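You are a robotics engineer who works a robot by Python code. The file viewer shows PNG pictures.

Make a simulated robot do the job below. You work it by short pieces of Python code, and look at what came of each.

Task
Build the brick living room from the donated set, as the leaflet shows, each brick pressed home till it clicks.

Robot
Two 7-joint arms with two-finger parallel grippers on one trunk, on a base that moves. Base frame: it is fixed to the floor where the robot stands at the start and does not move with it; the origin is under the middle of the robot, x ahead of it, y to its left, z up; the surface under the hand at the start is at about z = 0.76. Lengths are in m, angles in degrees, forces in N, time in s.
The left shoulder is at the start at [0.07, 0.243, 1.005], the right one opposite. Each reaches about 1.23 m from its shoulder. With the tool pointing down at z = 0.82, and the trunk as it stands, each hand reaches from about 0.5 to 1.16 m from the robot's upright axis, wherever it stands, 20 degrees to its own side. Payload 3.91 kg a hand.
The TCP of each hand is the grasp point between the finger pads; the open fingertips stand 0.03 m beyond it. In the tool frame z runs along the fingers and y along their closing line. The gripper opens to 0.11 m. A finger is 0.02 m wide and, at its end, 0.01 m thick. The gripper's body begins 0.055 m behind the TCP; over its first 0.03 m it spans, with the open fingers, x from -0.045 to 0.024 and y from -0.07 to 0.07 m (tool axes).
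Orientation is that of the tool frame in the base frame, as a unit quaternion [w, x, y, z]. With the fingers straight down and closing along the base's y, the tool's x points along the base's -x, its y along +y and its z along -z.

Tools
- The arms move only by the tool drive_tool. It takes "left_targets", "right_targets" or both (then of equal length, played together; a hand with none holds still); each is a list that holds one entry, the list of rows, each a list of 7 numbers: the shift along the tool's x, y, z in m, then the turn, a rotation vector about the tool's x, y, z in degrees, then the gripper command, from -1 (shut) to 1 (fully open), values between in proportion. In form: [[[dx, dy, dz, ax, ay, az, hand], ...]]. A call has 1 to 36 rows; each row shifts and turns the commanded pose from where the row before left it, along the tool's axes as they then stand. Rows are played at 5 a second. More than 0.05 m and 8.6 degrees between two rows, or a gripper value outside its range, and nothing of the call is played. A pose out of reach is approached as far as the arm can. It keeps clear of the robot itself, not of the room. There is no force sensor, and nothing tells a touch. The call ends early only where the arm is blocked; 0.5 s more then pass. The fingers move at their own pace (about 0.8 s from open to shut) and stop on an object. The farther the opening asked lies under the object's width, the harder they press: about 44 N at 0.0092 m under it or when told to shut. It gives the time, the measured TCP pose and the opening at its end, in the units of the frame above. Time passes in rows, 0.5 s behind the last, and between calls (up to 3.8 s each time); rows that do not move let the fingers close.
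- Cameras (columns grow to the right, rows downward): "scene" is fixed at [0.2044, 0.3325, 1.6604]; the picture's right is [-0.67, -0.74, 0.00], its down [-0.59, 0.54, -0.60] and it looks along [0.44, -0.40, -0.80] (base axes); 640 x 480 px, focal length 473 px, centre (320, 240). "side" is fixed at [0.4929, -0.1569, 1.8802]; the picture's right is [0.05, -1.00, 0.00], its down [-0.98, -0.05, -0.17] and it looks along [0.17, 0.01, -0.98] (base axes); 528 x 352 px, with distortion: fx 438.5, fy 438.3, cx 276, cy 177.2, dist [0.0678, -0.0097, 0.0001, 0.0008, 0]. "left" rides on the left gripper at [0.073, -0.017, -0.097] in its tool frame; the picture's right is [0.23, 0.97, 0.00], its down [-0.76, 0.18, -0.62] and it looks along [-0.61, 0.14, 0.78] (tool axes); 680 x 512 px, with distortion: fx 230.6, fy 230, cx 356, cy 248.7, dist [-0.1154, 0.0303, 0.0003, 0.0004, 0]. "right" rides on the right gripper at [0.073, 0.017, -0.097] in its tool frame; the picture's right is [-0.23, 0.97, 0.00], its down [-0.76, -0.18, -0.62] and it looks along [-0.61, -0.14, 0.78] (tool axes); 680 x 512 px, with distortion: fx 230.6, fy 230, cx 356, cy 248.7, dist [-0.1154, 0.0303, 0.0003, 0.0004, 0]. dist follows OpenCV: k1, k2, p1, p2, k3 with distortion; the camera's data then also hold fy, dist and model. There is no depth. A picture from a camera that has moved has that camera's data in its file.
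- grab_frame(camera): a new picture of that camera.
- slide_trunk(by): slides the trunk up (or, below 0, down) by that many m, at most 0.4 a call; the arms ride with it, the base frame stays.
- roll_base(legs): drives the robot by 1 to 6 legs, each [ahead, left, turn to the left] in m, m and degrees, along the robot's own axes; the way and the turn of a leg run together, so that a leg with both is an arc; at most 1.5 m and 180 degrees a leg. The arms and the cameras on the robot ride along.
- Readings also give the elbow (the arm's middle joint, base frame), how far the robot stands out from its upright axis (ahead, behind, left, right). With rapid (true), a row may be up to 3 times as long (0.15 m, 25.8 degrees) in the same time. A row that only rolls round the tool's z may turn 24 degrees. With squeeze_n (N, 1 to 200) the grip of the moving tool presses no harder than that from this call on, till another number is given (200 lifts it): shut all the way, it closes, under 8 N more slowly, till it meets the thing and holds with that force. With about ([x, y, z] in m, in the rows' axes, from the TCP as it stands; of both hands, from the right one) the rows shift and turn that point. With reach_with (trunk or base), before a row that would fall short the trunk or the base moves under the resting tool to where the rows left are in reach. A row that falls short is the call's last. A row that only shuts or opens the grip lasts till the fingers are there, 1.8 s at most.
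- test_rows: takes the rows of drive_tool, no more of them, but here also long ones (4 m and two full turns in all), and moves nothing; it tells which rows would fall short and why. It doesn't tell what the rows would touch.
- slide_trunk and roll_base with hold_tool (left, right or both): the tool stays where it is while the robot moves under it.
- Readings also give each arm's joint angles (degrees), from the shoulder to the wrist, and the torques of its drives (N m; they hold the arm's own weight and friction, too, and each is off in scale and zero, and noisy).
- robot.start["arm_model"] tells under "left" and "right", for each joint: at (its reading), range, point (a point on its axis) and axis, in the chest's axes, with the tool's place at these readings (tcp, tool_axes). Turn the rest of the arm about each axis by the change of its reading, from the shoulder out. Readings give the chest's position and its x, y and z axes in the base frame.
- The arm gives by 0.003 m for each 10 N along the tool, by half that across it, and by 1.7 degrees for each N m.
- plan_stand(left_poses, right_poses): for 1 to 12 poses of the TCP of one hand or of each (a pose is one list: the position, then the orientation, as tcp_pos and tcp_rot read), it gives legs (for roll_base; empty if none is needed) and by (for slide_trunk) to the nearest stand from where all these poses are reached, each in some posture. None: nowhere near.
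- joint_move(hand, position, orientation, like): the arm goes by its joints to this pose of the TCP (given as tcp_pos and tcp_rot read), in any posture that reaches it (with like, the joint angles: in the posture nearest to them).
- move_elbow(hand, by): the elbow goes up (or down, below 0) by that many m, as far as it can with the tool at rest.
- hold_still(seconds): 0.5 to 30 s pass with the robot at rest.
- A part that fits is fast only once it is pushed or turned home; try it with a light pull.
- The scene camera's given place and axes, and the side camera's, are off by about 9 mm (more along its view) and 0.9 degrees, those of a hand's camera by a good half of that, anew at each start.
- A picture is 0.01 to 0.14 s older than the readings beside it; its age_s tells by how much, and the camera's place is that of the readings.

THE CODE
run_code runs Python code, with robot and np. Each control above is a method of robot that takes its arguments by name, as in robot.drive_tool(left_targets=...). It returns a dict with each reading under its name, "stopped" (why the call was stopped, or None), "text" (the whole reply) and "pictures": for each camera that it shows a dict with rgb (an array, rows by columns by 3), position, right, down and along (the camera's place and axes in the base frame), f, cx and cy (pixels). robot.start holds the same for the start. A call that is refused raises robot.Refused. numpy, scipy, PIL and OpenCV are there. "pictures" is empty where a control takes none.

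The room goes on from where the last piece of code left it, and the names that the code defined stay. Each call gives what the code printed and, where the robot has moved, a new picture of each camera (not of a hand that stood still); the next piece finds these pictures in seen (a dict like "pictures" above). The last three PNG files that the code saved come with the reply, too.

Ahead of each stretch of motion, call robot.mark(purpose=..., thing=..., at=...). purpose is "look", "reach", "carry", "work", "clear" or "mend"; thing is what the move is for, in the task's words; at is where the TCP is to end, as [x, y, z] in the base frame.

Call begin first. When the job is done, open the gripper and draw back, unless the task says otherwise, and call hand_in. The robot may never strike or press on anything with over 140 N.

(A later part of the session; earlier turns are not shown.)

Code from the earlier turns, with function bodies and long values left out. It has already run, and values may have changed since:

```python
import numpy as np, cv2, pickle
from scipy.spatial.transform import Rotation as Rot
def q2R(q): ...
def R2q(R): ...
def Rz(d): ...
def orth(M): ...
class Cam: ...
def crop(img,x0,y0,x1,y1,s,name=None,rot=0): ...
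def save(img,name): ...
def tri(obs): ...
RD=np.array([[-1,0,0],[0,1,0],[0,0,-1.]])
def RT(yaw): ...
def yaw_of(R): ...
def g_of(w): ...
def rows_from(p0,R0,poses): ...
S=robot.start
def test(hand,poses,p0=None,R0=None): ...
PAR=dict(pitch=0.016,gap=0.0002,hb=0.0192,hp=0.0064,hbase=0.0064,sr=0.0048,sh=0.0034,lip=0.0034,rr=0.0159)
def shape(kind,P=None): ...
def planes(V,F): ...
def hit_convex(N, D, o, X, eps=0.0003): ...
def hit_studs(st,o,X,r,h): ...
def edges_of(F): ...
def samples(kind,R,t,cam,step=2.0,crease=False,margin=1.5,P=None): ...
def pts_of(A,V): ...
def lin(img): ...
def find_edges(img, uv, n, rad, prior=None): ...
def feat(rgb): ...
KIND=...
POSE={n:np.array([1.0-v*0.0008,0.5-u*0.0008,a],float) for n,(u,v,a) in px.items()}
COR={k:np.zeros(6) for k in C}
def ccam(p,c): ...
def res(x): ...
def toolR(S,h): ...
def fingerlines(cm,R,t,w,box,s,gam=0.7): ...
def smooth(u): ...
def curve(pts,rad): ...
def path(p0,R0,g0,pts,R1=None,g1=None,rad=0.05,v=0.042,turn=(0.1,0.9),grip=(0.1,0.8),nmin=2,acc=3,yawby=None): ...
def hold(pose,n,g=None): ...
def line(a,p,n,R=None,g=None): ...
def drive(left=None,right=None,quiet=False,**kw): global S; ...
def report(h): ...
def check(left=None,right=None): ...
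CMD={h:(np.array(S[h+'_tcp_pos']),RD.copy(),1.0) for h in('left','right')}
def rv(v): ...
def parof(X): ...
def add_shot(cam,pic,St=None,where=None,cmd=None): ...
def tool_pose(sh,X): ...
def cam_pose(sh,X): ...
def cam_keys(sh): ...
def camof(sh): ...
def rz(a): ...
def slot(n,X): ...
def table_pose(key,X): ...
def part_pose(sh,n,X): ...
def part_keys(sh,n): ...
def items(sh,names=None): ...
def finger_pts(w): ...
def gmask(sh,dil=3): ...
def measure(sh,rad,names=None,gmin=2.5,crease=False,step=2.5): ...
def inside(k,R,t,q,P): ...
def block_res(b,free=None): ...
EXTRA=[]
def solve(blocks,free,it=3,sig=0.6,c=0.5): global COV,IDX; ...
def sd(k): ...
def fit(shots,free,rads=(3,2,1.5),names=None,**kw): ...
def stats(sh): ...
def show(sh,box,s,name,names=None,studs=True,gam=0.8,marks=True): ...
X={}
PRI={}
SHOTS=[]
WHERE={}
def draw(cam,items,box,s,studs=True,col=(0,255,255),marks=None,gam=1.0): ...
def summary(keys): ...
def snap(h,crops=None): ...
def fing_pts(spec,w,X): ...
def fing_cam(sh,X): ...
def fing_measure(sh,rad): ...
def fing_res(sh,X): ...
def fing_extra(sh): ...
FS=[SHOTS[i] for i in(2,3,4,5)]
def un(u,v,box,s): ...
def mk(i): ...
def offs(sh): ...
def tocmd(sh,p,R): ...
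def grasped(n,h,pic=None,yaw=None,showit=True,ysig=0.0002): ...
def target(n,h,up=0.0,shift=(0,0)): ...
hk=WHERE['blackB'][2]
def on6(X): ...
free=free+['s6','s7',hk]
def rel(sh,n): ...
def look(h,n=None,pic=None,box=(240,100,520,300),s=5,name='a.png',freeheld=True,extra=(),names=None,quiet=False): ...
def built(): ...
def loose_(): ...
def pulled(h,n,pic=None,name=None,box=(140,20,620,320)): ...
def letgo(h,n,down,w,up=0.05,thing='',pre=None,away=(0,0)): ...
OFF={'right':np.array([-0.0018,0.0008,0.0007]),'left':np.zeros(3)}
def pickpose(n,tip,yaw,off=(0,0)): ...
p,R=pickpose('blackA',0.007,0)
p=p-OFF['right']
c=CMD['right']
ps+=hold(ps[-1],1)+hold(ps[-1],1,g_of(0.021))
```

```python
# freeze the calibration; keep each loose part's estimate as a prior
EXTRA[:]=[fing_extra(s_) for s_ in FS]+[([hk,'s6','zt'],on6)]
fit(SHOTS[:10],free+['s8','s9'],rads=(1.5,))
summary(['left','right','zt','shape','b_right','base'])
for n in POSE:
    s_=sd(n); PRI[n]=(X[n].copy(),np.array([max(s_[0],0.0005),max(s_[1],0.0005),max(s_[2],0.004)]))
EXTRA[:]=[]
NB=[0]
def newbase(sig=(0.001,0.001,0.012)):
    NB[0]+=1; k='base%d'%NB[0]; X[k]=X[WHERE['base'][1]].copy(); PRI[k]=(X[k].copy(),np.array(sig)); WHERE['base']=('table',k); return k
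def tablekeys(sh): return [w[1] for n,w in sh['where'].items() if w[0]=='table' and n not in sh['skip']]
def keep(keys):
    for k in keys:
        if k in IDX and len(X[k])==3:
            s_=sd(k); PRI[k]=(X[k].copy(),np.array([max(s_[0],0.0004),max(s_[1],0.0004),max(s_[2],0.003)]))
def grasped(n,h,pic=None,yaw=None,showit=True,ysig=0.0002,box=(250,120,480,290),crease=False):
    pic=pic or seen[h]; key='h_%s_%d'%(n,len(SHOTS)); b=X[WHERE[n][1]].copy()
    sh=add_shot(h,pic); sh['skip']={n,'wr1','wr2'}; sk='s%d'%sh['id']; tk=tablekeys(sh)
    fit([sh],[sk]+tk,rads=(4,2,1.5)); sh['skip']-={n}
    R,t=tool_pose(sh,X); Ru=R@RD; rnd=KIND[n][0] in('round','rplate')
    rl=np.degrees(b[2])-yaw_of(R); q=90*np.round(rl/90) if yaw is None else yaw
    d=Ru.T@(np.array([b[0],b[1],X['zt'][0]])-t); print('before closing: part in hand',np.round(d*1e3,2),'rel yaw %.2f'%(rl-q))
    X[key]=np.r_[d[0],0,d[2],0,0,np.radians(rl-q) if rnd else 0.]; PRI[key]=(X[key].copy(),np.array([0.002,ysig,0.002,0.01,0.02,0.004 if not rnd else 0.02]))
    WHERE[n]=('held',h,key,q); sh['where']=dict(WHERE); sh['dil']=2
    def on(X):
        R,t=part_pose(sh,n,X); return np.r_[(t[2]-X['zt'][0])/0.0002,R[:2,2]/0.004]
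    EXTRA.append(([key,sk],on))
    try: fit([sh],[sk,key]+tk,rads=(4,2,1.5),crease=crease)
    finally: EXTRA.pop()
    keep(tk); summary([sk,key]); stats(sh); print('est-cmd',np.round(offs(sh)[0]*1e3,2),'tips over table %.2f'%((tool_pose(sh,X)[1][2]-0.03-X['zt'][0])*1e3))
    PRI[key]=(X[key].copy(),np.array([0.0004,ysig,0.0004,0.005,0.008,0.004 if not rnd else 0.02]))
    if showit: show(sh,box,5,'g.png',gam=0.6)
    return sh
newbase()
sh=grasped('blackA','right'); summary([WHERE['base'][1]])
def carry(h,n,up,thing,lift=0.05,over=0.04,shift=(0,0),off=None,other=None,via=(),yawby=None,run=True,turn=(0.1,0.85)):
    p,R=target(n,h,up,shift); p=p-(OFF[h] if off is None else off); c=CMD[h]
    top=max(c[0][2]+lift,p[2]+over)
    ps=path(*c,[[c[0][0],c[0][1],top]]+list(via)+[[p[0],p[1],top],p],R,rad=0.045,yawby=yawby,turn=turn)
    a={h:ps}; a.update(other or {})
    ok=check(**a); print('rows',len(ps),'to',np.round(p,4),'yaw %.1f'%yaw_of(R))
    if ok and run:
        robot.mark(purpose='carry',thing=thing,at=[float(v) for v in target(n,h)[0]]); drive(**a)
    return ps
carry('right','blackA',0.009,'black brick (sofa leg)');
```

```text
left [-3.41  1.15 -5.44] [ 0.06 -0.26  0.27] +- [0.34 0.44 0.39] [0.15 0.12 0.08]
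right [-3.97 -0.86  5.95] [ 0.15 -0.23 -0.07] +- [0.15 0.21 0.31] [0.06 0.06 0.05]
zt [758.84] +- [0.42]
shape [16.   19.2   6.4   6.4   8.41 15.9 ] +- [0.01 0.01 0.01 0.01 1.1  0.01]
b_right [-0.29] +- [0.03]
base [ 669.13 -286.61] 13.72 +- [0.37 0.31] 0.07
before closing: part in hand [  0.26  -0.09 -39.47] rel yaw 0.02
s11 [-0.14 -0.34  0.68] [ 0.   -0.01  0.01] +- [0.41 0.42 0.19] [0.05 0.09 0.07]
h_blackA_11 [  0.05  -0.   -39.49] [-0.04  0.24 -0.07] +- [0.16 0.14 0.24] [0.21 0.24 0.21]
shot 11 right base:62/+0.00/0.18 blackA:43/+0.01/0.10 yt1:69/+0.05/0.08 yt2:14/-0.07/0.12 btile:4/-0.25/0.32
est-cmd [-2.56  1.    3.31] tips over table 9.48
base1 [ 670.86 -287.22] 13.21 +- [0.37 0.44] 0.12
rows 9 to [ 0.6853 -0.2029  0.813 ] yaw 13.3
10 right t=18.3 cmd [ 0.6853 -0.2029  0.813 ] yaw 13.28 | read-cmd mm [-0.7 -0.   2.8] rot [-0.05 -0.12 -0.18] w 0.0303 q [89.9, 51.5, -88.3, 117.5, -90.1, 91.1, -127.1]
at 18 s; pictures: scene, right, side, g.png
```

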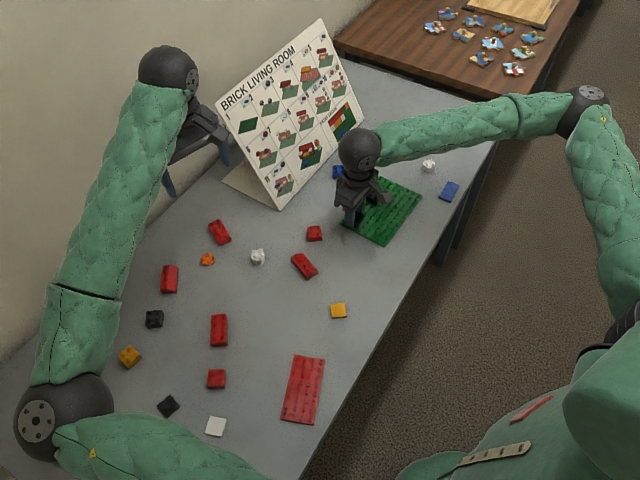

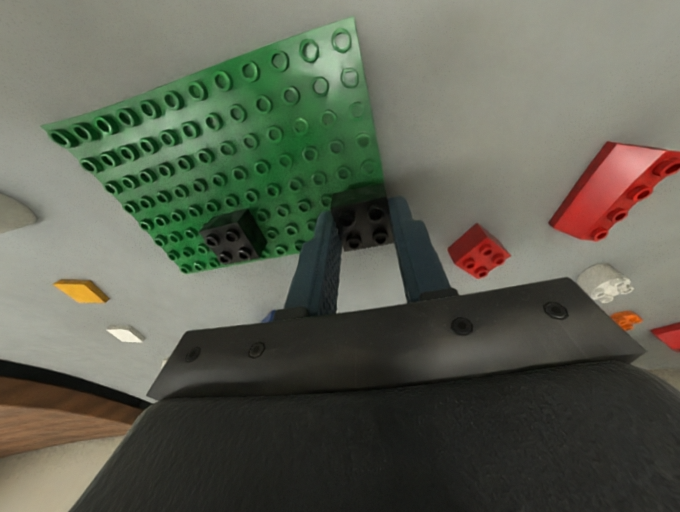

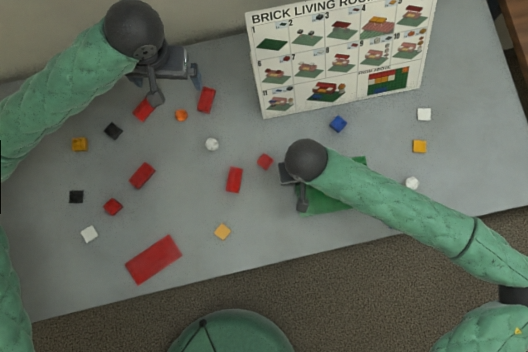

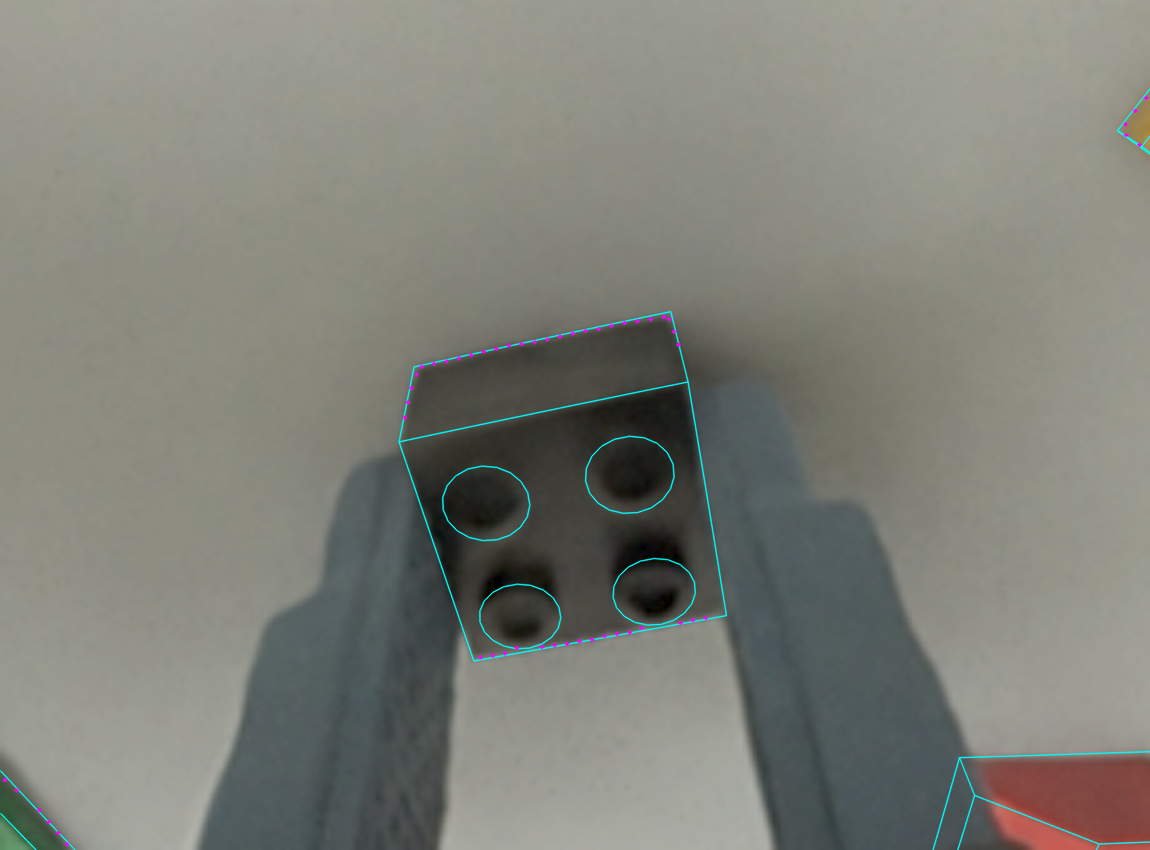

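```python
def hover(h,n,box=(140,20,620,320),s=3.2,name='a.png',crease=False,freeheld=True,skip=(),extra=(),names=None):
    sh=add_shot(h,seen[h]); sh['dil']=2; sk='s%d'%sh['id']; sh['skip']={'wr1','wr2',n}|set(skip)
    sh['skip']-={m for m in('wr1','wr2') if WHERE[m][0]=='built' and m not in skip}
    tk=tablekeys(sh); fit([sh],[sk]+tk,rads=(5,3),names=names); sh['skip']-={n}
    hk=[WHERE[n][2]] if freeheld else []
    fit([sh],[sk]+tk+hk+list(extra),rads=(2,1.5),crease=crease,names=names); keep(tk)
    summary([sk,WHERE['base'][1]]+hk+list(extra)); stats(sh)
    dt,dR=offs(sh); print('est-cmd',np.round(dt*1e3,2),np.round(np.degrees(Rot.from_matrix(dR).as_rotvec()),2))
    sh['rel']=rel(sh,n)
    if name: show(sh,box,s,name,gam=0.7)
    return sh
sh=hover('right','blackA',box=(20,0,680,340),s=2.4,extra=['shape'])
save(draw(camof(sh),[items(sh)['sl1']],(530,120,680,260),8,gam=0.8),'b.png')
crop(seen['right']['rgb'],530,120,680,260,8,'c.png')
```

```text
s12 [-0.38  0.51 -0.44] [0.01 0.02 0.03] +- [0.25 0.28 0.12] [0.03 0.06 0.05]
base1 [ 671.09 -287.33] 13.2 +- [0.24 0.28] 0.06
h_blackA_11 [-1.000e-02 -3.000e-02 -3.945e+01] [ 0.01  0.23 -0.09] +- [0.19 0.14 0.28] [0.27 0.45 0.21]
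shape [16.   19.2   6.4   6.4   7.38 15.9 ] +- [0.01 0.01 0.01 0.01 1.2  0.01]
shot 12 right base:182/+0.00/0.14 blackA:37/-0.01/0.10 blackB:54/+0.10/0.22 yt2:22/-0.16/0.20 wt2:15/-0.21/0.22 r22a:29/+0.03/0.13 sl1:54/+0.01/0.10 sl2:8/+0.13/0.13
est-cmd [-1.67  0.08  2.31] [-0.08 -0.07 -0.21]
blackA from its seat (back,left,up) mm [-0.25 -0.64 10.65] turn [-0.05 -0.05 -0.22]
at 18 s; pictures: a.png, b.png, c.png
```

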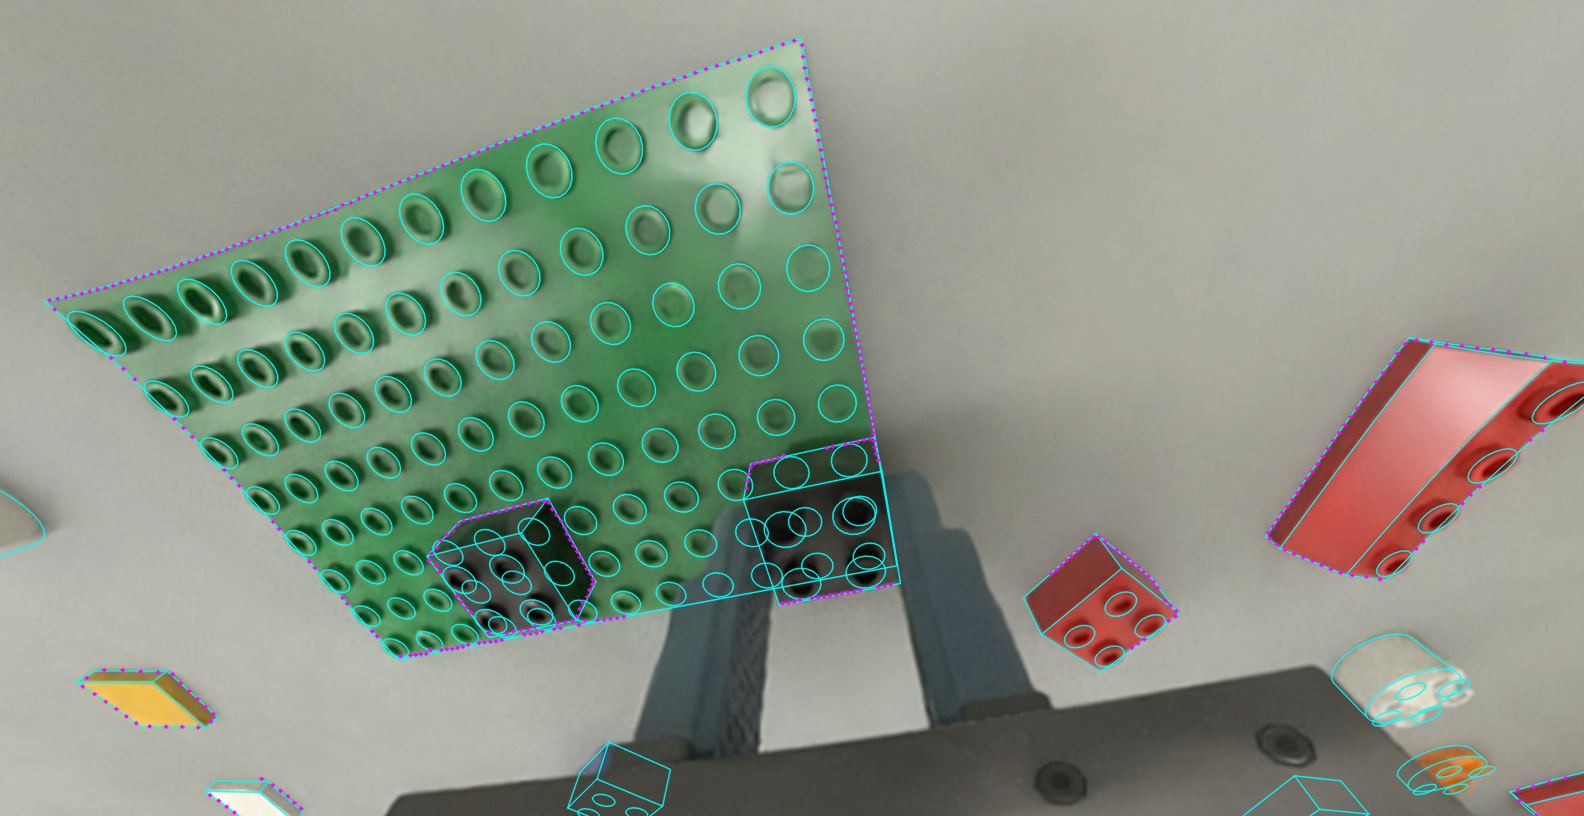

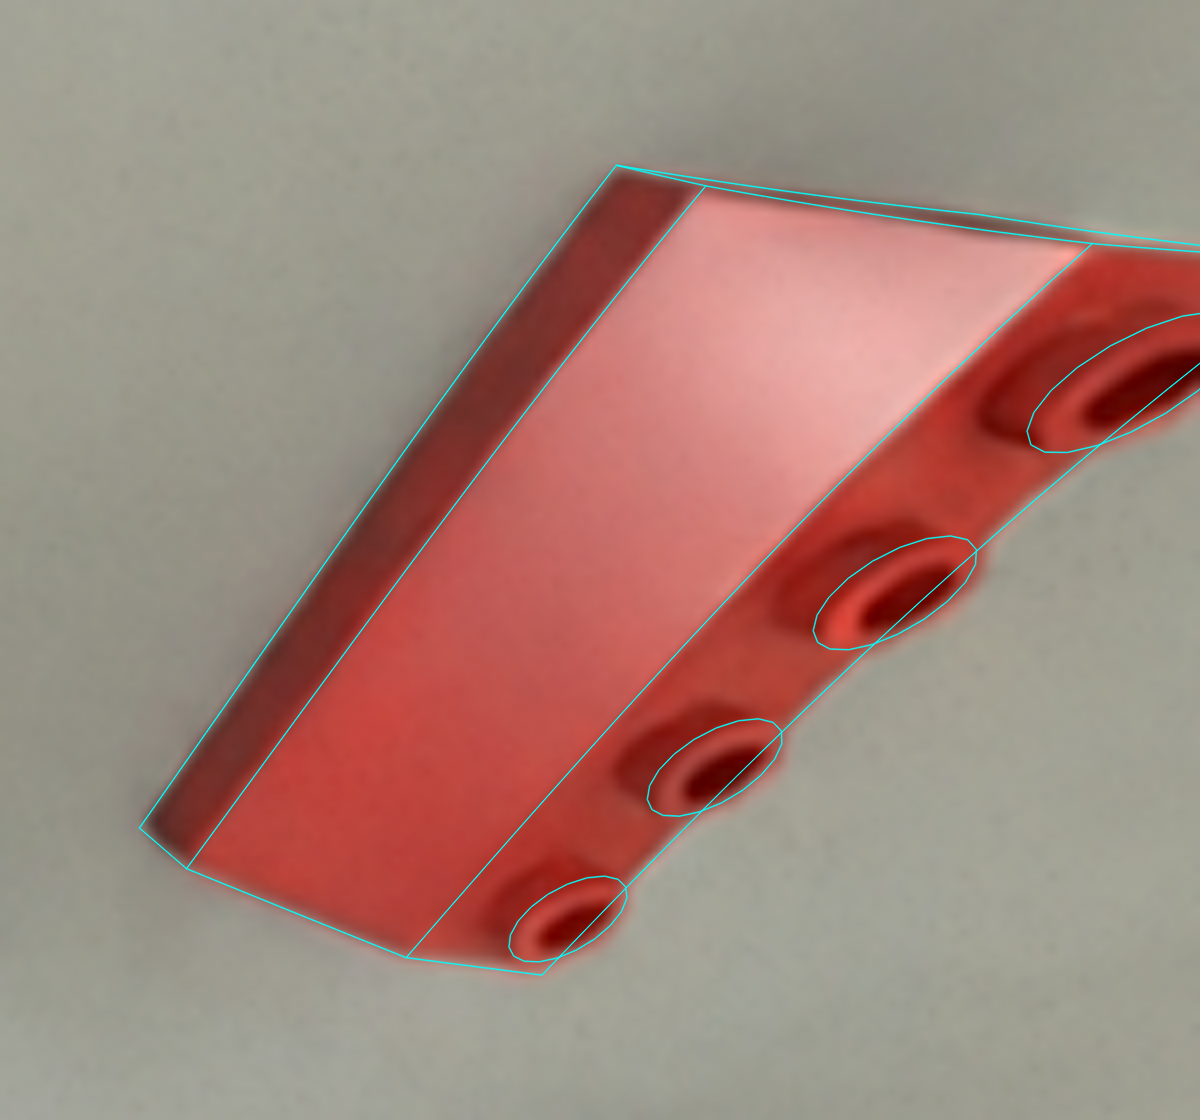

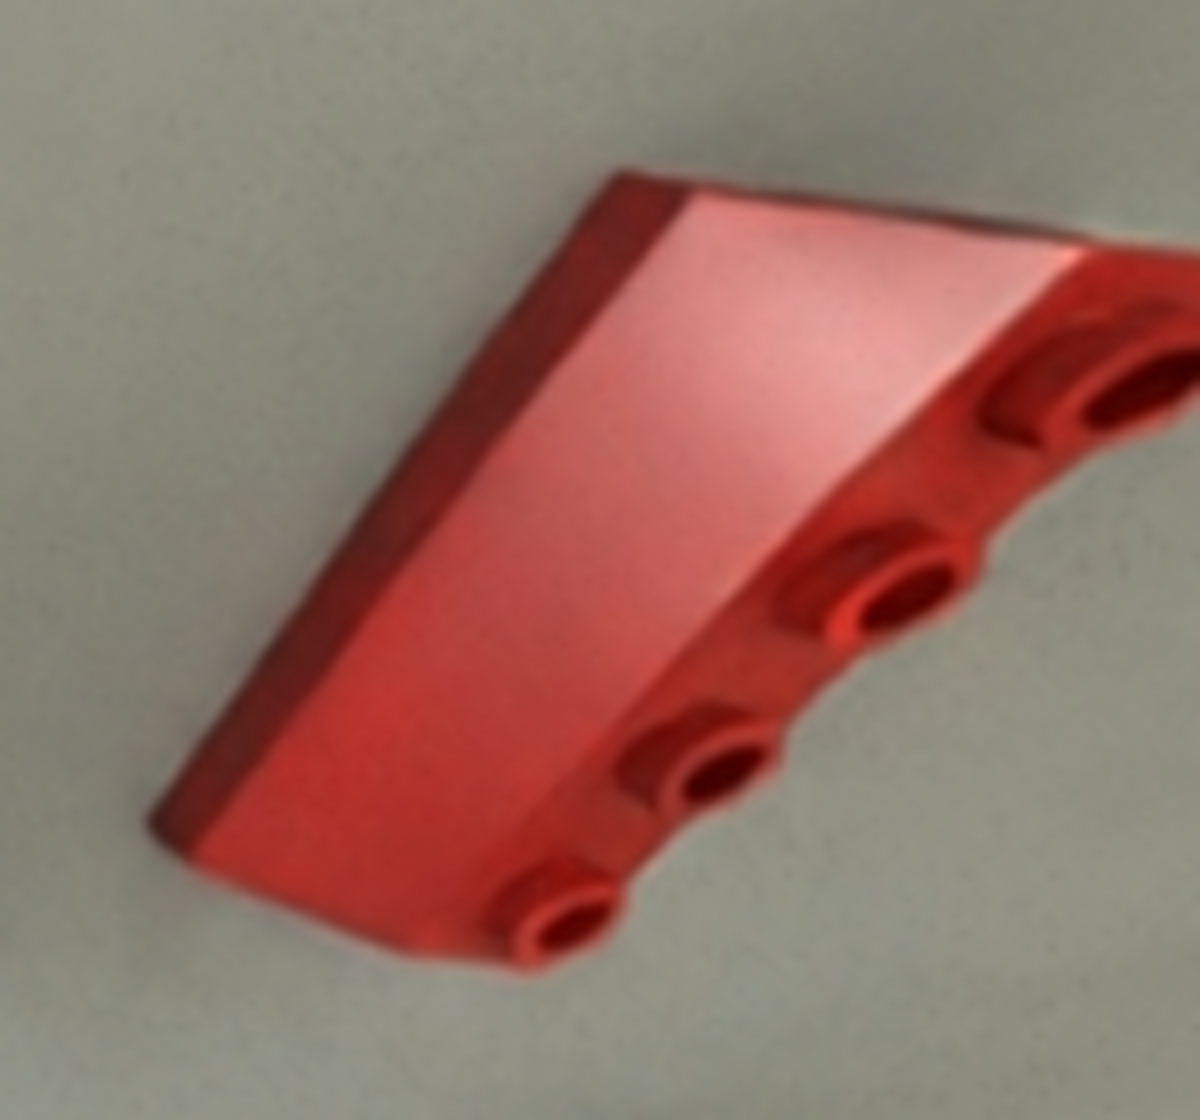

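```python
X['shape'][4]=0.0066; PAR.update(parof(X))
SEAT={}
def press(h,n,sh,thing,depth=0.006,stages=((0.0055,(0,0)),),shift=(0,0)):
    robot.mark(purpose='work',thing=thing+': press home',at=[float(v) for v in target(n,h)[0]])
    a=CMD[h]; ps=[]
    for up,sf in stages:
        p,R=tocmd(sh,*target(n,h,up,sf)); k=max(1,int(np.ceil(np.linalg.norm(p-a[0])/0.005))); ps+=line(a,p,k,R); a=ps[-1]
    p,R=tocmd(sh,*target(n,h,0,shift)); SEAT[n]=p
    ps+=line(a,p-[0,0,depth],int(np.ceil((a[0][2]-p[2]+depth)/0.0028)),R)
    drive(**{h:ps}); print(S[h+'_joint torques'])
def pressed(h,n,box=(140,20,620,320),s=3.2,name='a.png',pic=None,crease=False):
    sh=add_shot(h,pic or seen[h]); sh['dil']=2; sk='s%d'%sh['id']
    PRI[sk]=(np.zeros(6),np.r_[[0.002]*3,[0.003]*3])
    fit([sh],[sk],rads=(5,3),names=built()); fit([sh],[sk,WHERE[n][2]],rads=(2,1.5),names=built()+[n],crease=crease)
    summary([WHERE[n][2]]); stats(sh); dt,dR=offs(sh); print('est-cmd',np.round(dt*1e3,2),np.round(np.degrees(Rot.from_matrix(dR).as_rotvec()),2))
    sh['rel']=rel(sh,n)
    if name: show(sh,box,s,name,gam=0.7,names=built()+[n])
    return sh
def pull(h,n,thing,by=0.002):
    robot.mark(purpose='work',thing=thing+': light pull',at=[float(v) for v in target(n,h,by)[0]])
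    c=CMD[h]; drive(**{h:line(c,[c[0][0],c[0][1],SEAT[n][2]+by],2)})
press('right','blackA',sh,'black brick (sofa leg)')
```

```text
11 right t=19.9 cmd [ 0.6855 -0.2022  0.7964] yaw 13.50 | read-cmd mm [-2.8  1.8 12.5] rot [-0.21 -0.08  0.05] w 0.0303 q [90.3, 51.3, -89.7, 117.4, -90.4, 90.1, -127.5]
[25.01, 2.88, 6.75, -1.21, -0.03, 0.87, -0.51]
at 20 s; pictures: scene, right, side
```

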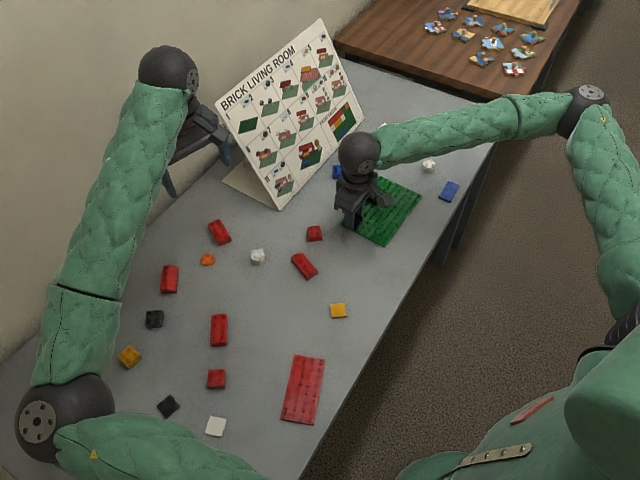

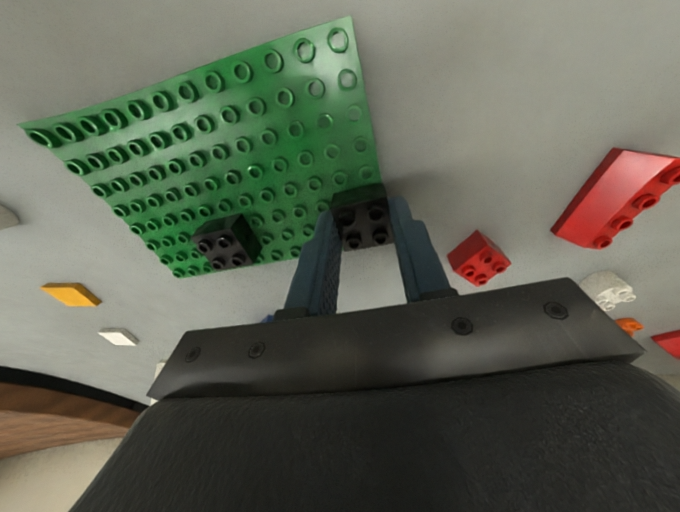

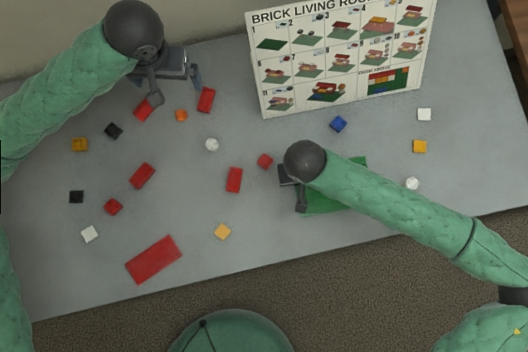

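```python
sh=pressed('right','blackA',box=(20,0,520,300),s=3)
if abs(sh['rel'][0][2])<0.0007: pull('right','blackA','black brick (sofa leg)',0.0015)
```

```text
h_blackA_11 [-1.80e-01  3.00e-02 -3.93e+01] [-0.04  0.19 -0.06] +- [0.19 0.15 0.28] [0.27 0.45 0.21]
shot 13 right base:171/+0.01/0.13 blackA:44/-0.16/0.29 blackB:55/-0.03/0.20
est-cmd [-2.79  1.33 11.99] [-0.24 -0.29  0.1 ]
blackA from its seat (back,left,up) mm [-0.86  1.39  3.83] turn [-0.26 -0.22  0.35]
at 20 s; pictures: a.png
```

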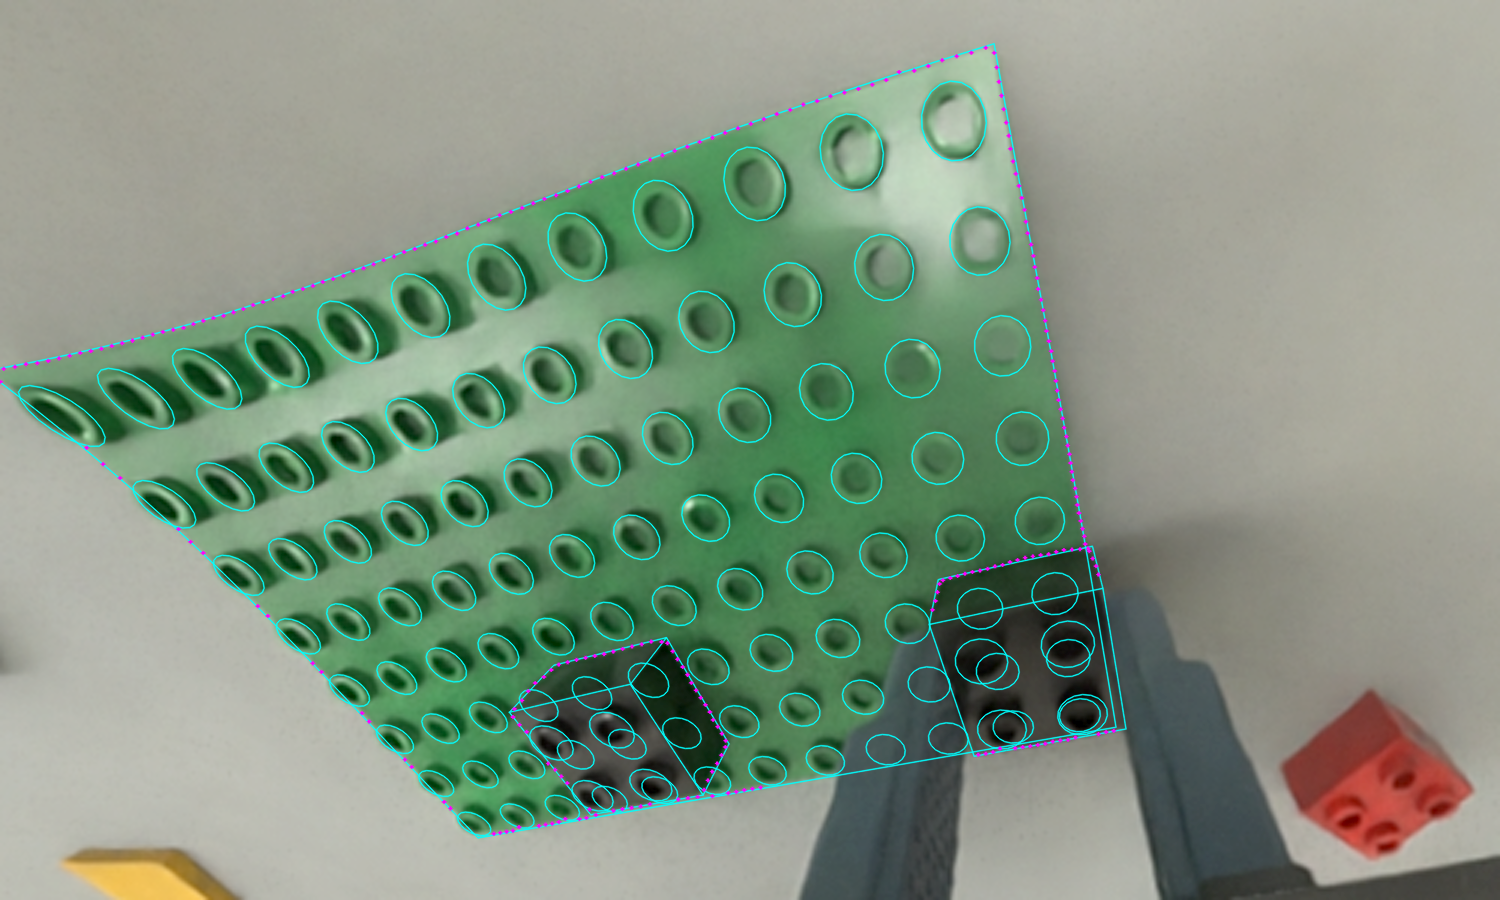

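```python
robot.mark(purpose='mend',thing='black brick (sofa leg): line up again',at=[float(v) for v in target('blackA','right',0.005)[0]])
p,R=tocmd(sh,*target('blackA','right',0.005)); p[2]=SEAT['blackA'][2]+0.005
c=CMD['right']; print((p-c[0])*1e3)
ps=line(c,[c[0][0],c[0][1],p[2]-0.001],2); ps+=line(ps[-1],p,1)
drive(right=ps)
```

```text
[ 1.34014644 -1.2951756  11.        ]
12 right t=20.8 cmd [ 0.6868 -0.2035  0.8074] yaw 13.50 | read-cmd mm [-1.5  2.9  1. ] rot [0.   0.06 0.05] w 0.0303 q [90.3, 51.4, -89.4, 117.3, -90.1, 90.3, -127.7]
at 21 s; pictures: scene, side
```

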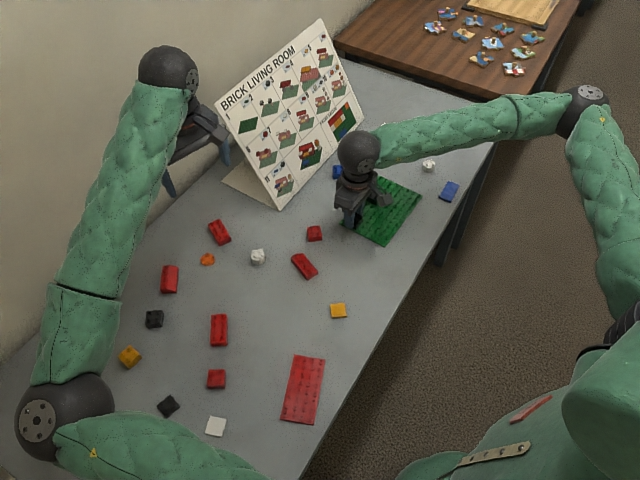

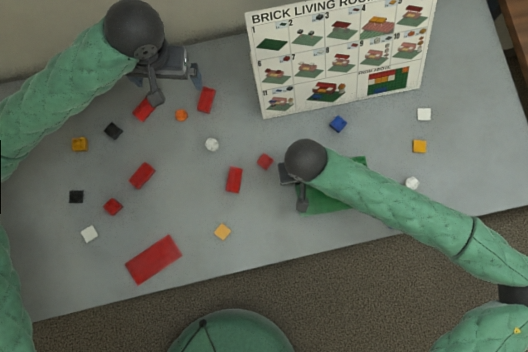

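```python
newbase((0.0005,0.0005,0.005))
sh=hover('right','blackA',name=None)
for s_ in SHOTS[3:]:
    St=s_['St']; print(s_['id'],np.round(offs(s_)[0]*1e3,1),St['chest position'],St['chest axes'][2],St['robot x, y, heading'],St['right_joint angles'])
```

```text
s14 [-0.57 -0.46 -0.08] [-0.06 -0.01  0.01] +- [0.22 0.27 0.09] [0.03 0.05 0.05]
base2 [ 671.31 -287.49] 13.16 +- [0.23 0.26] 0.06
h_blackA_11 [ -0.11  -0.06 -39.35] [ 0.01  0.2  -0.06] +- [0.17 0.14 0.27] [0.27 0.45 0.21]
shot 14 right base:174/-0.00/0.13 blackA:44/-0.09/0.17 blackB:55/+0.10/0.26 yt2:22/-0.16/0.21 wt2:15/-0.15/0.15 r22a:27/+0.06/0.15 sl1:52/+0.05/0.09 sl2:8/+0.04/0.09
est-cmd [-2.18  1.41  1.29] [-0.04 -0.01  0.09]
blackA from its seat (back,left,up) mm [0.43 0.08 4.08] turn [0.05 0.02 0.37]
3 [-0.7  0.7 -0.7] [0.0097, -0.0041, 1.004] [0.0093, -0.0029, 1.0] [0.0024, -0.0008, -0.1] [107.1, 72.8, -78.0, 104.8, -77.3, 115.5, -144.6]
4 [-2.   1.5  2.5] [0.0093, -0.0024, 1.0031] [0.0091, -0.0031, 1.0] [0.0024, -0.0008, -0.1] [97.2, 79.2, -84.0, 109.4, -84.8, 101.6, -150.2]
5 [-0.9  1.1  1.1] [0.0093, -0.0024, 1.0031] [0.0091, -0.0031, 1.0] [0.0024, -0.0008, -0.1] [89.0, 80.6, -86.5, 110.4, -89.7, 92.1, -145.7]
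6 [-0.8 -0.6  0.7] [0.0087, -0.0032, 1.0059] [0.0091, -0.0031, 1.0] [0.0024, -0.0008, -0.1] [86.8, 80.9, -88.0, 109.9, -91.1, 88.8, -145.4]
7 [-3.1  1.6  0.5] [0.01, -0.0015, 1.0013] [0.0103, -0.0019, 0.9999] [0.0024, -0.0008, -0.1] [89.8, 58.5, -88.7, 114.7, -90.1, 90.9, -137.8]
8 [-2.8  1.   0.9] [0.0099, -0.0015, 1.0013] [0.0101, -0.0019, 0.9999] [0.0024, -0.0008, -0.1] [89.4, 58.6, -88.9, 114.3, -90.5, 90.6, -138.2]
9 [-2.7  0.9  6.6] [0.0086, -0.0015, 1.0008] [0.0093, -0.0016, 1.0] [0.0024, -0.0008, -0.1] [88.9, 58.4, -89.0, 114.3, -90.9, 90.2, -138.2]
10 [-2.2  0.4 -1.7] [0.0099, -0.0017, 1.0011] [0.0102, -0.0018, 0.9999] [0.0024, -0.0008, -0.1] [89.1, 58.5, -88.7, 114.3, -90.8, 90.5, -138.2]
11 [-2.6  1.   3.3] [0.01, -0.0009, 0.9976] [0.0103, -0.0007, 0.9999] [0.0024, -0.0008, -0.1] [89.9, 44.4, -90.5, 129.1, -91.2, 89.5, -99.9]
12 [-1.7  0.1  2.3] [0.0102, -0.0006, 0.9987] [0.0104, -0.0014, 0.9999] [0.0024, -0.0008, -0.1] [89.9, 51.5, -88.3, 117.5, -90.1, 91.1, -127.1]
13 [-2.8  1.3 12. ] [0.0089, -0.0008, 0.9983] [0.0085, -0.0008, 1.0] [0.0024, -0.0008, -0.1] [90.3, 51.3, -89.7, 117.4, -90.4, 90.1, -127.5]
14 [-2.2  1.4  1.3] [0.0111, -0.0016, 0.9975] [0.0105, -0.0013, 0.9999] [0.0024, -0.0008, -0.1] [90.3, 51.4, -89.4, 117.3, -90.1, 90.3, -127.7]
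at 21 s; pictures: none, as the robot has not moved
```

```python
def pic(h): return robot.grab_frame(camera=h)['pictures'][h]
PAR['sh']=0.0038
press('right','blackA',sh,'black brick (sofa leg)',stages=((0.004,(0.0001,0)),),shift=(0.0001,0))
sh=pressed('right','blackA',box=(20,0,520,300),s=3,pic=pic('right'))
if abs(sh['rel'][0][2])<0.0007:
    pull('right','blackA','black brick (sofa leg)',0.003)
    sh=pulled('right','blackA',pic=pic('right'))
```

```text
13 right t=22.0 cmd [ 0.6865 -0.2036  0.7973] yaw 13.13 | read-cmd mm [-1.3  0.9  6.6] rot [ 0.18 -0.13 -0.03] w 0.0303 q [89.8, 51.5, -89.4, 117.3, -90.6, 89.8, -127.3]
[29.97, 1.13, 11.81, -1.72, 0.08, 0.77, -0.62]
h_blackA_11 [ 0.000e+00 -1.000e-02 -3.914e+01] [-0.03  0.21 -0.07] +- [0.16 0.14 0.29] [0.27 0.45 0.21]
shot 15 right base:169/+0.02/0.14 blackA:40/-0.16/0.18 blackB:55/+0.06/0.20
est-cmd [-2.42  1.38  6.87] [ 0.1  -0.16  0.09]
blackA from its seat (back,left,up) mm [ 0.1   0.15 -0.21] turn [ 0.07 -0.17 -0.01]
14 right t=22.9 cmd [ 0.6865 -0.2036  0.8063] yaw 13.13 | read-cmd mm [-3.2  0.6  0.6] rot [0.16 0.1  0.2 ] w 0.0303 q [90.0, 51.6, -89.2, 117.5, -90.2, 90.2, -127.2]
shot 16 right base:170/-0.01/0.11 blackA:40/-0.15/0.18 blackB:55/+0.09/0.20
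blackA from its seat (back,left,up) mm [ 0.07  0.12 -0.25] turn [-0.06 -0.21  0.04]
hand rose over the table by 3.74 +- 0.14 mm, over the model by -0.06 mm
at 23 s; pictures: scene, side, a.png
```

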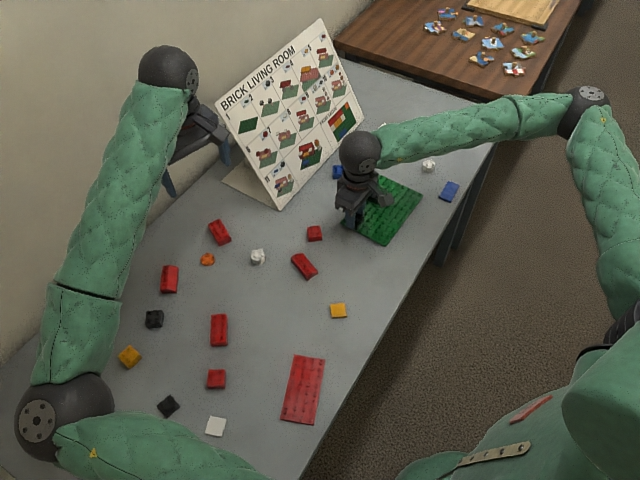

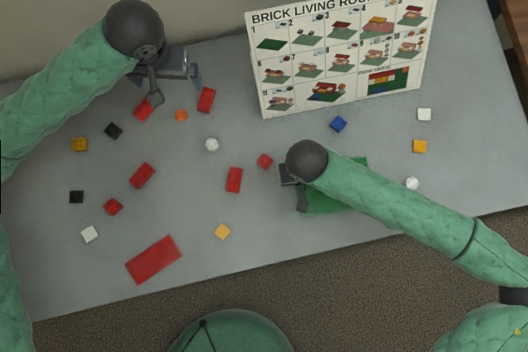

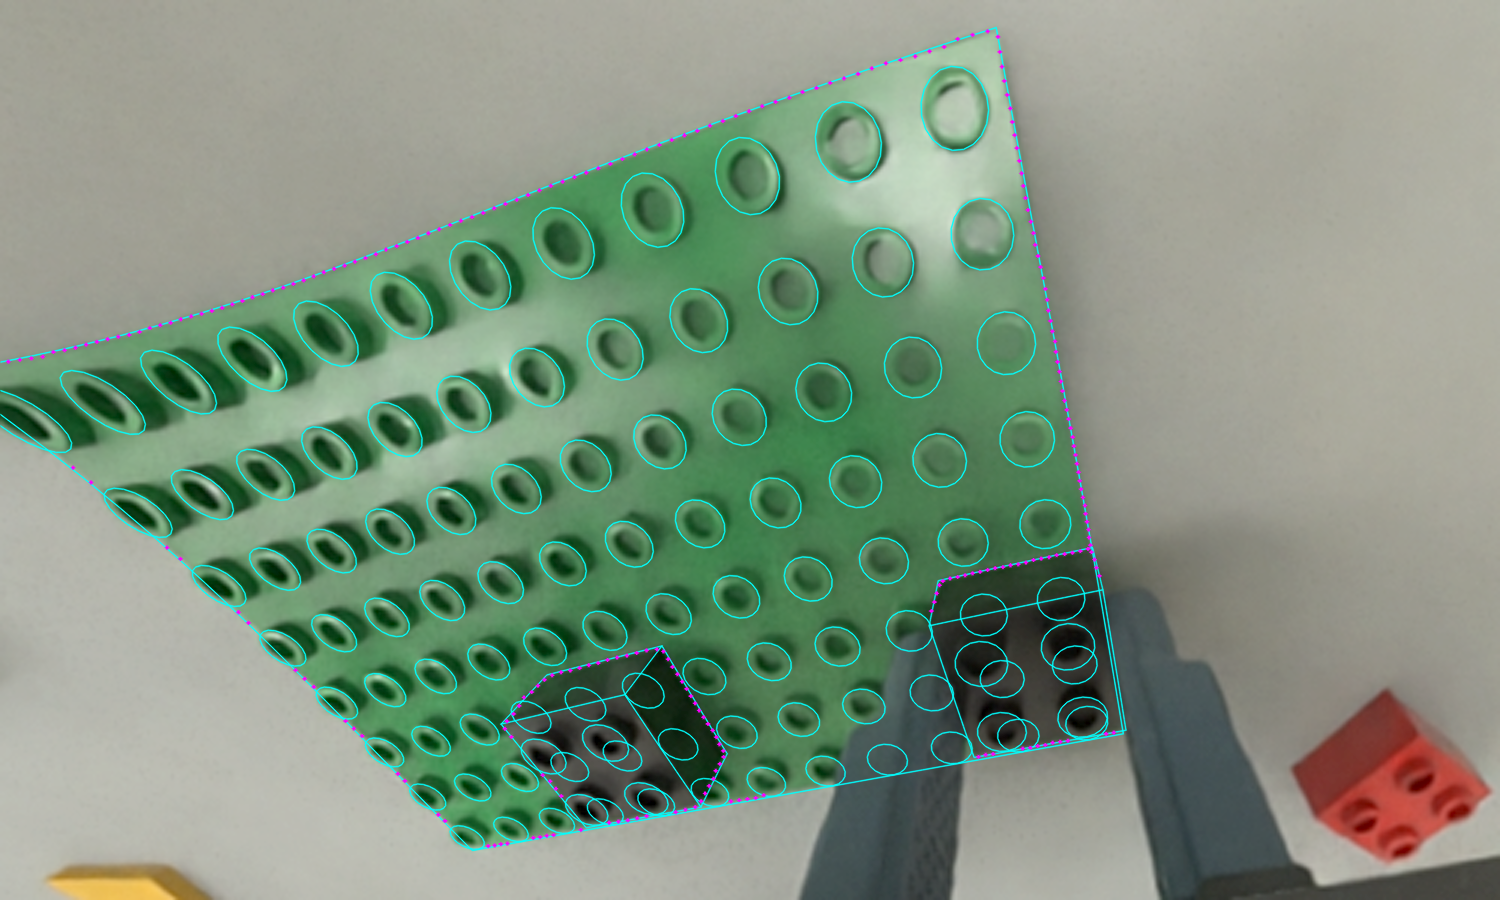

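```python
letgo('right','blackA',0.0037,0.044,thing='black brick (sofa leg)'); newbase()
OFF['right']=np.array([-0.0022,0.0010,0.001])
p,R=pickpose('yt2',0.03,0); p=p-OFF['right']; c=CMD['right']
pr=path(*c,[[c[0][0],c[0][1],c[0][2]+0.012],[p[0],p[1],c[0][2]+0.012],p],R,g_of(0.05),rad=0.04)
p,R=pickpose('redplate',0.035,-90); c=CMD['left']
pl=path(*c,[[p[0],p[1],p[2]+0.09],p],R,g_of(0.086),rad=0.08)
print(len(pr),len(pl),p,yaw_of(R))
robot.mark(purpose='reach',thing='red plate (sofa seat)',at=[float(p[0]),float(p[1]),0.79])
if check(left=pl,right=pr): drive(left=pl,right=pr)
```

```text
15 right t=24.7 cmd [ 0.6865 -0.2036  0.8526] yaw 13.13 | read-cmd mm [-1.4  0.7  0.5] rot [0.16 0.1  0.2 ] w 0.0443 q [93.4, 51.4, -87.9, 117.1, -86.5, 92.7, -127.3]
12 15 [0.46346288 0.15185403 0.82383509] -52.44425348162956
16 left t=28.9 cmd [0.4635 0.1519 0.8238] yaw -52.44 | read-cmd mm [-1.7  1.3  0.4] rot [ 0.15 -0.2  -0.02] w 0.0857 q [88.5, 53.1, -86.1, 144.0, 91.0, -92.3, 38.4]
16 right t=28.9 cmd [ 0.7887 -0.5058  0.8178] yaw -0.17 | read-cmd mm [-1.5  1.3  2. ] rot [-0.   -0.11 -0.06] w 0.0494 q [90.5, 65.7, -89.2, 95.7, -90.0, 90.8, -149.9]
at 29 s; pictures: scene, right, left, side
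```

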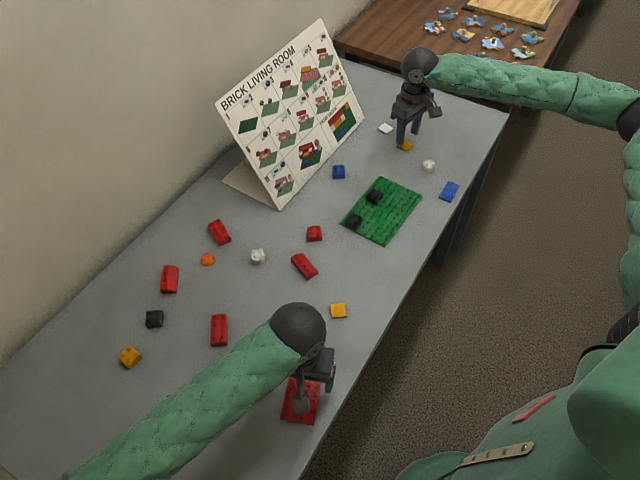

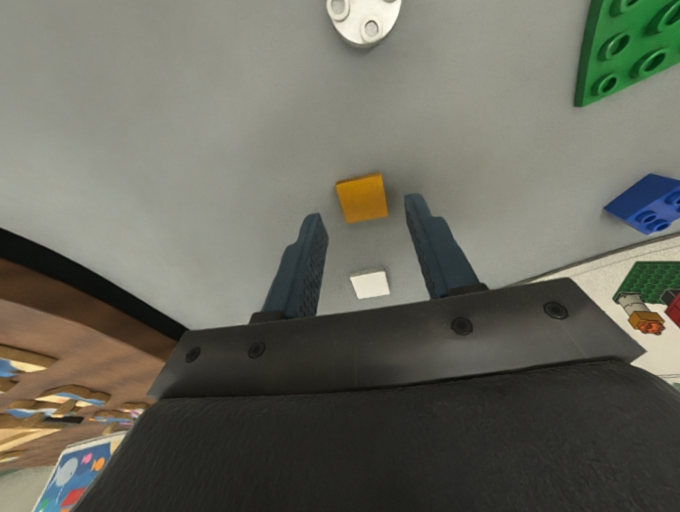

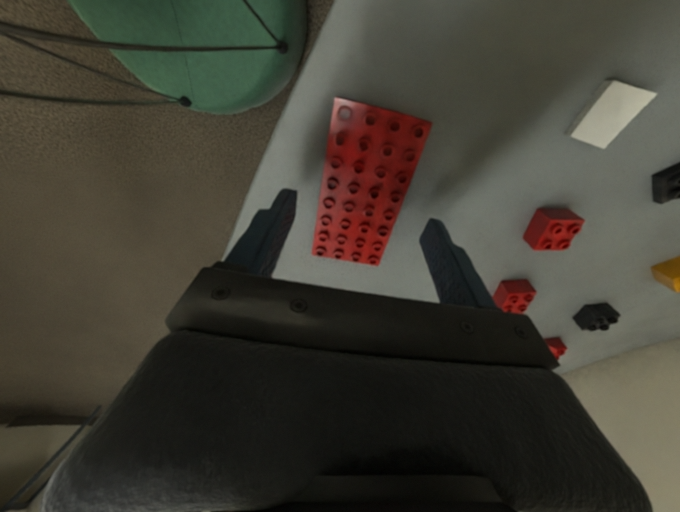

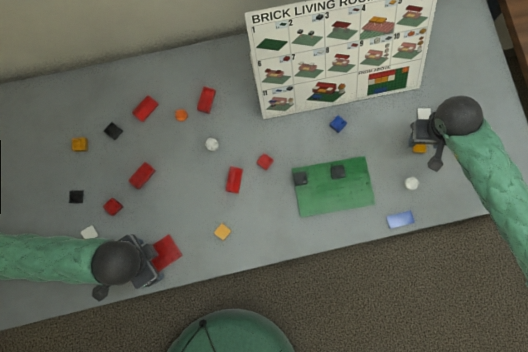

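```python
shl=add_shot('left',seen['left']); shl['skip']={'wr1','wr2'}
shr=add_shot('right',seen['right']); shr['skip']={'wr1','wr2'}
for s_ in(shl,shr):
    fit([s_],['s%d'%s_['id']]+tablekeys(s_),rads=(5,3,2)); fing_measure(s_,2)
FS+=[shl,shr]
def globalfit(ids,rads=(1.5,),extra=()):
    shots=[SHOTS[i] for i in ids]; EXTRA[:]=[fing_extra(s_) for s_ in FS]
    keys=['scene','side','left','right','zt','fing']+['b_'+k for k in COR]+list(extra)
    for s_ in shots:
        keys+=cam_keys(s_)
        for n,w in s_['where'].items():
            if w[0]=='table': keys.append(w[1])
            if w[0]=='held' and w[1]==s_['cam']: keys.append(w[2])
    old={k:PRI[k] for k in keys if k in POSE}
    for k in old: PRI[k]=(X[k].copy(),np.array([0.01,0.01,0.2]))
    try: fit(shots,keys,rads=rads)
    finally: EXTRA[:]=[]; PRI.update(old)
    keep([k for k in keys if len(X[k])==3]); summary(['left','right','zt','b_left','b_right']); print('fing',X['fing']*1e3)
GI=[0,1,2,3,4,5,7,8,12,14,shl['id'],shr['id']]
globalfit(GI,rads=(2,1.5))
summary(['redplate','yt2','yt1']); stats(shl); stats(shr)
for s_ in(shl,shr): print(np.round(offs(s_)[0]*1e3,2),np.round(fing_res(s_,X),1))
show(shl,(220,60,680,370),3.4,'a.png'); print(S['chest position'])
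```

```text
left [-3.21  0.9  -5.27] [ 0.01 -0.33  0.28] +- [0.25 0.32 0.34] [0.1  0.09 0.06]
right [-3.89 -0.95  5.96] [ 0.13 -0.25 -0.06] +- [0.13 0.2  0.29] [0.05 0.05 0.04]
zt [758.77] +- [0.39]
b_left [-0.38] +- [0.04]
b_right [-0.29] +- [0.03]
fing [ 0.38239097  9.79277413 -2.87518528  0.0723299 ]
redplate [463.6  151.79] 37.48 +- [0.46 0.41] 0.09
yt2 [ 786.76 -505.02] -0.67 +- [0.31 0.28] 0.32
yt1 [540.4  -13.33] -36.42 +- [0.48 0.46] 1.59
shot 17 left blackC:18/+0.16/0.19 redplate:162/-0.02/0.10 wt1:28/+0.05/0.06 r24a:14/-0.03/0.30 r22b:36/+0.05/0.22 sl2:5/+0.02/0.20 bplate:11/+0.09/0.14 ybrick:10/+0.07/0.16
shot 18 right base:30/+0.00/0.10 yt2:59/+0.08/0.13 wt2:28/+0.23/0.25 blue:24/+0.15/0.19
[-1.41  1.41  0.26] [ 0.1  0.2  0.2  0.2  0.2  0.1  0.1  0.2 -0.2  0.   0.1  0.1  0.4  0.2
  0.3  0.3  0.2  0.2  0.1 -0.   0.   0.1  0.1  0.3  0.2  0.1  0.   0.
  0.2  0.3  0.3  0.3  0.4  0.5  0.1  0.3  0.5  0.2  0.3 -0.   0.1  0.2
 -0.1 -0.   0.1  0.2  0.1  0.2  0.4  0.2  0.1  0.1]
[-3.04  1.03  1.75] [ 0.  -0.  -0.1  0.1  0.3  0.3  0.2  0.  -0.   0.2  0.1  0.   0.   0.
  0.2  0.   0.2  0.1  0.3  0.3  0.  -0.3 -0.2 -0.3 -0.3 -0.4 -0.2 -0.1
 -0.  -0.3 -0.3 -0.3 -0.2  0.3 -0.  -0.1 -0.4  0.1 -0.2 -0.   0.1 -0.1
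  0.1 -0.1 -0.1  0.2  0.   0.   0.2  0.2  0.1 -0. ]
[0.0082, -0.0006, 1.0029]
at 29 s; pictures: a.png
```

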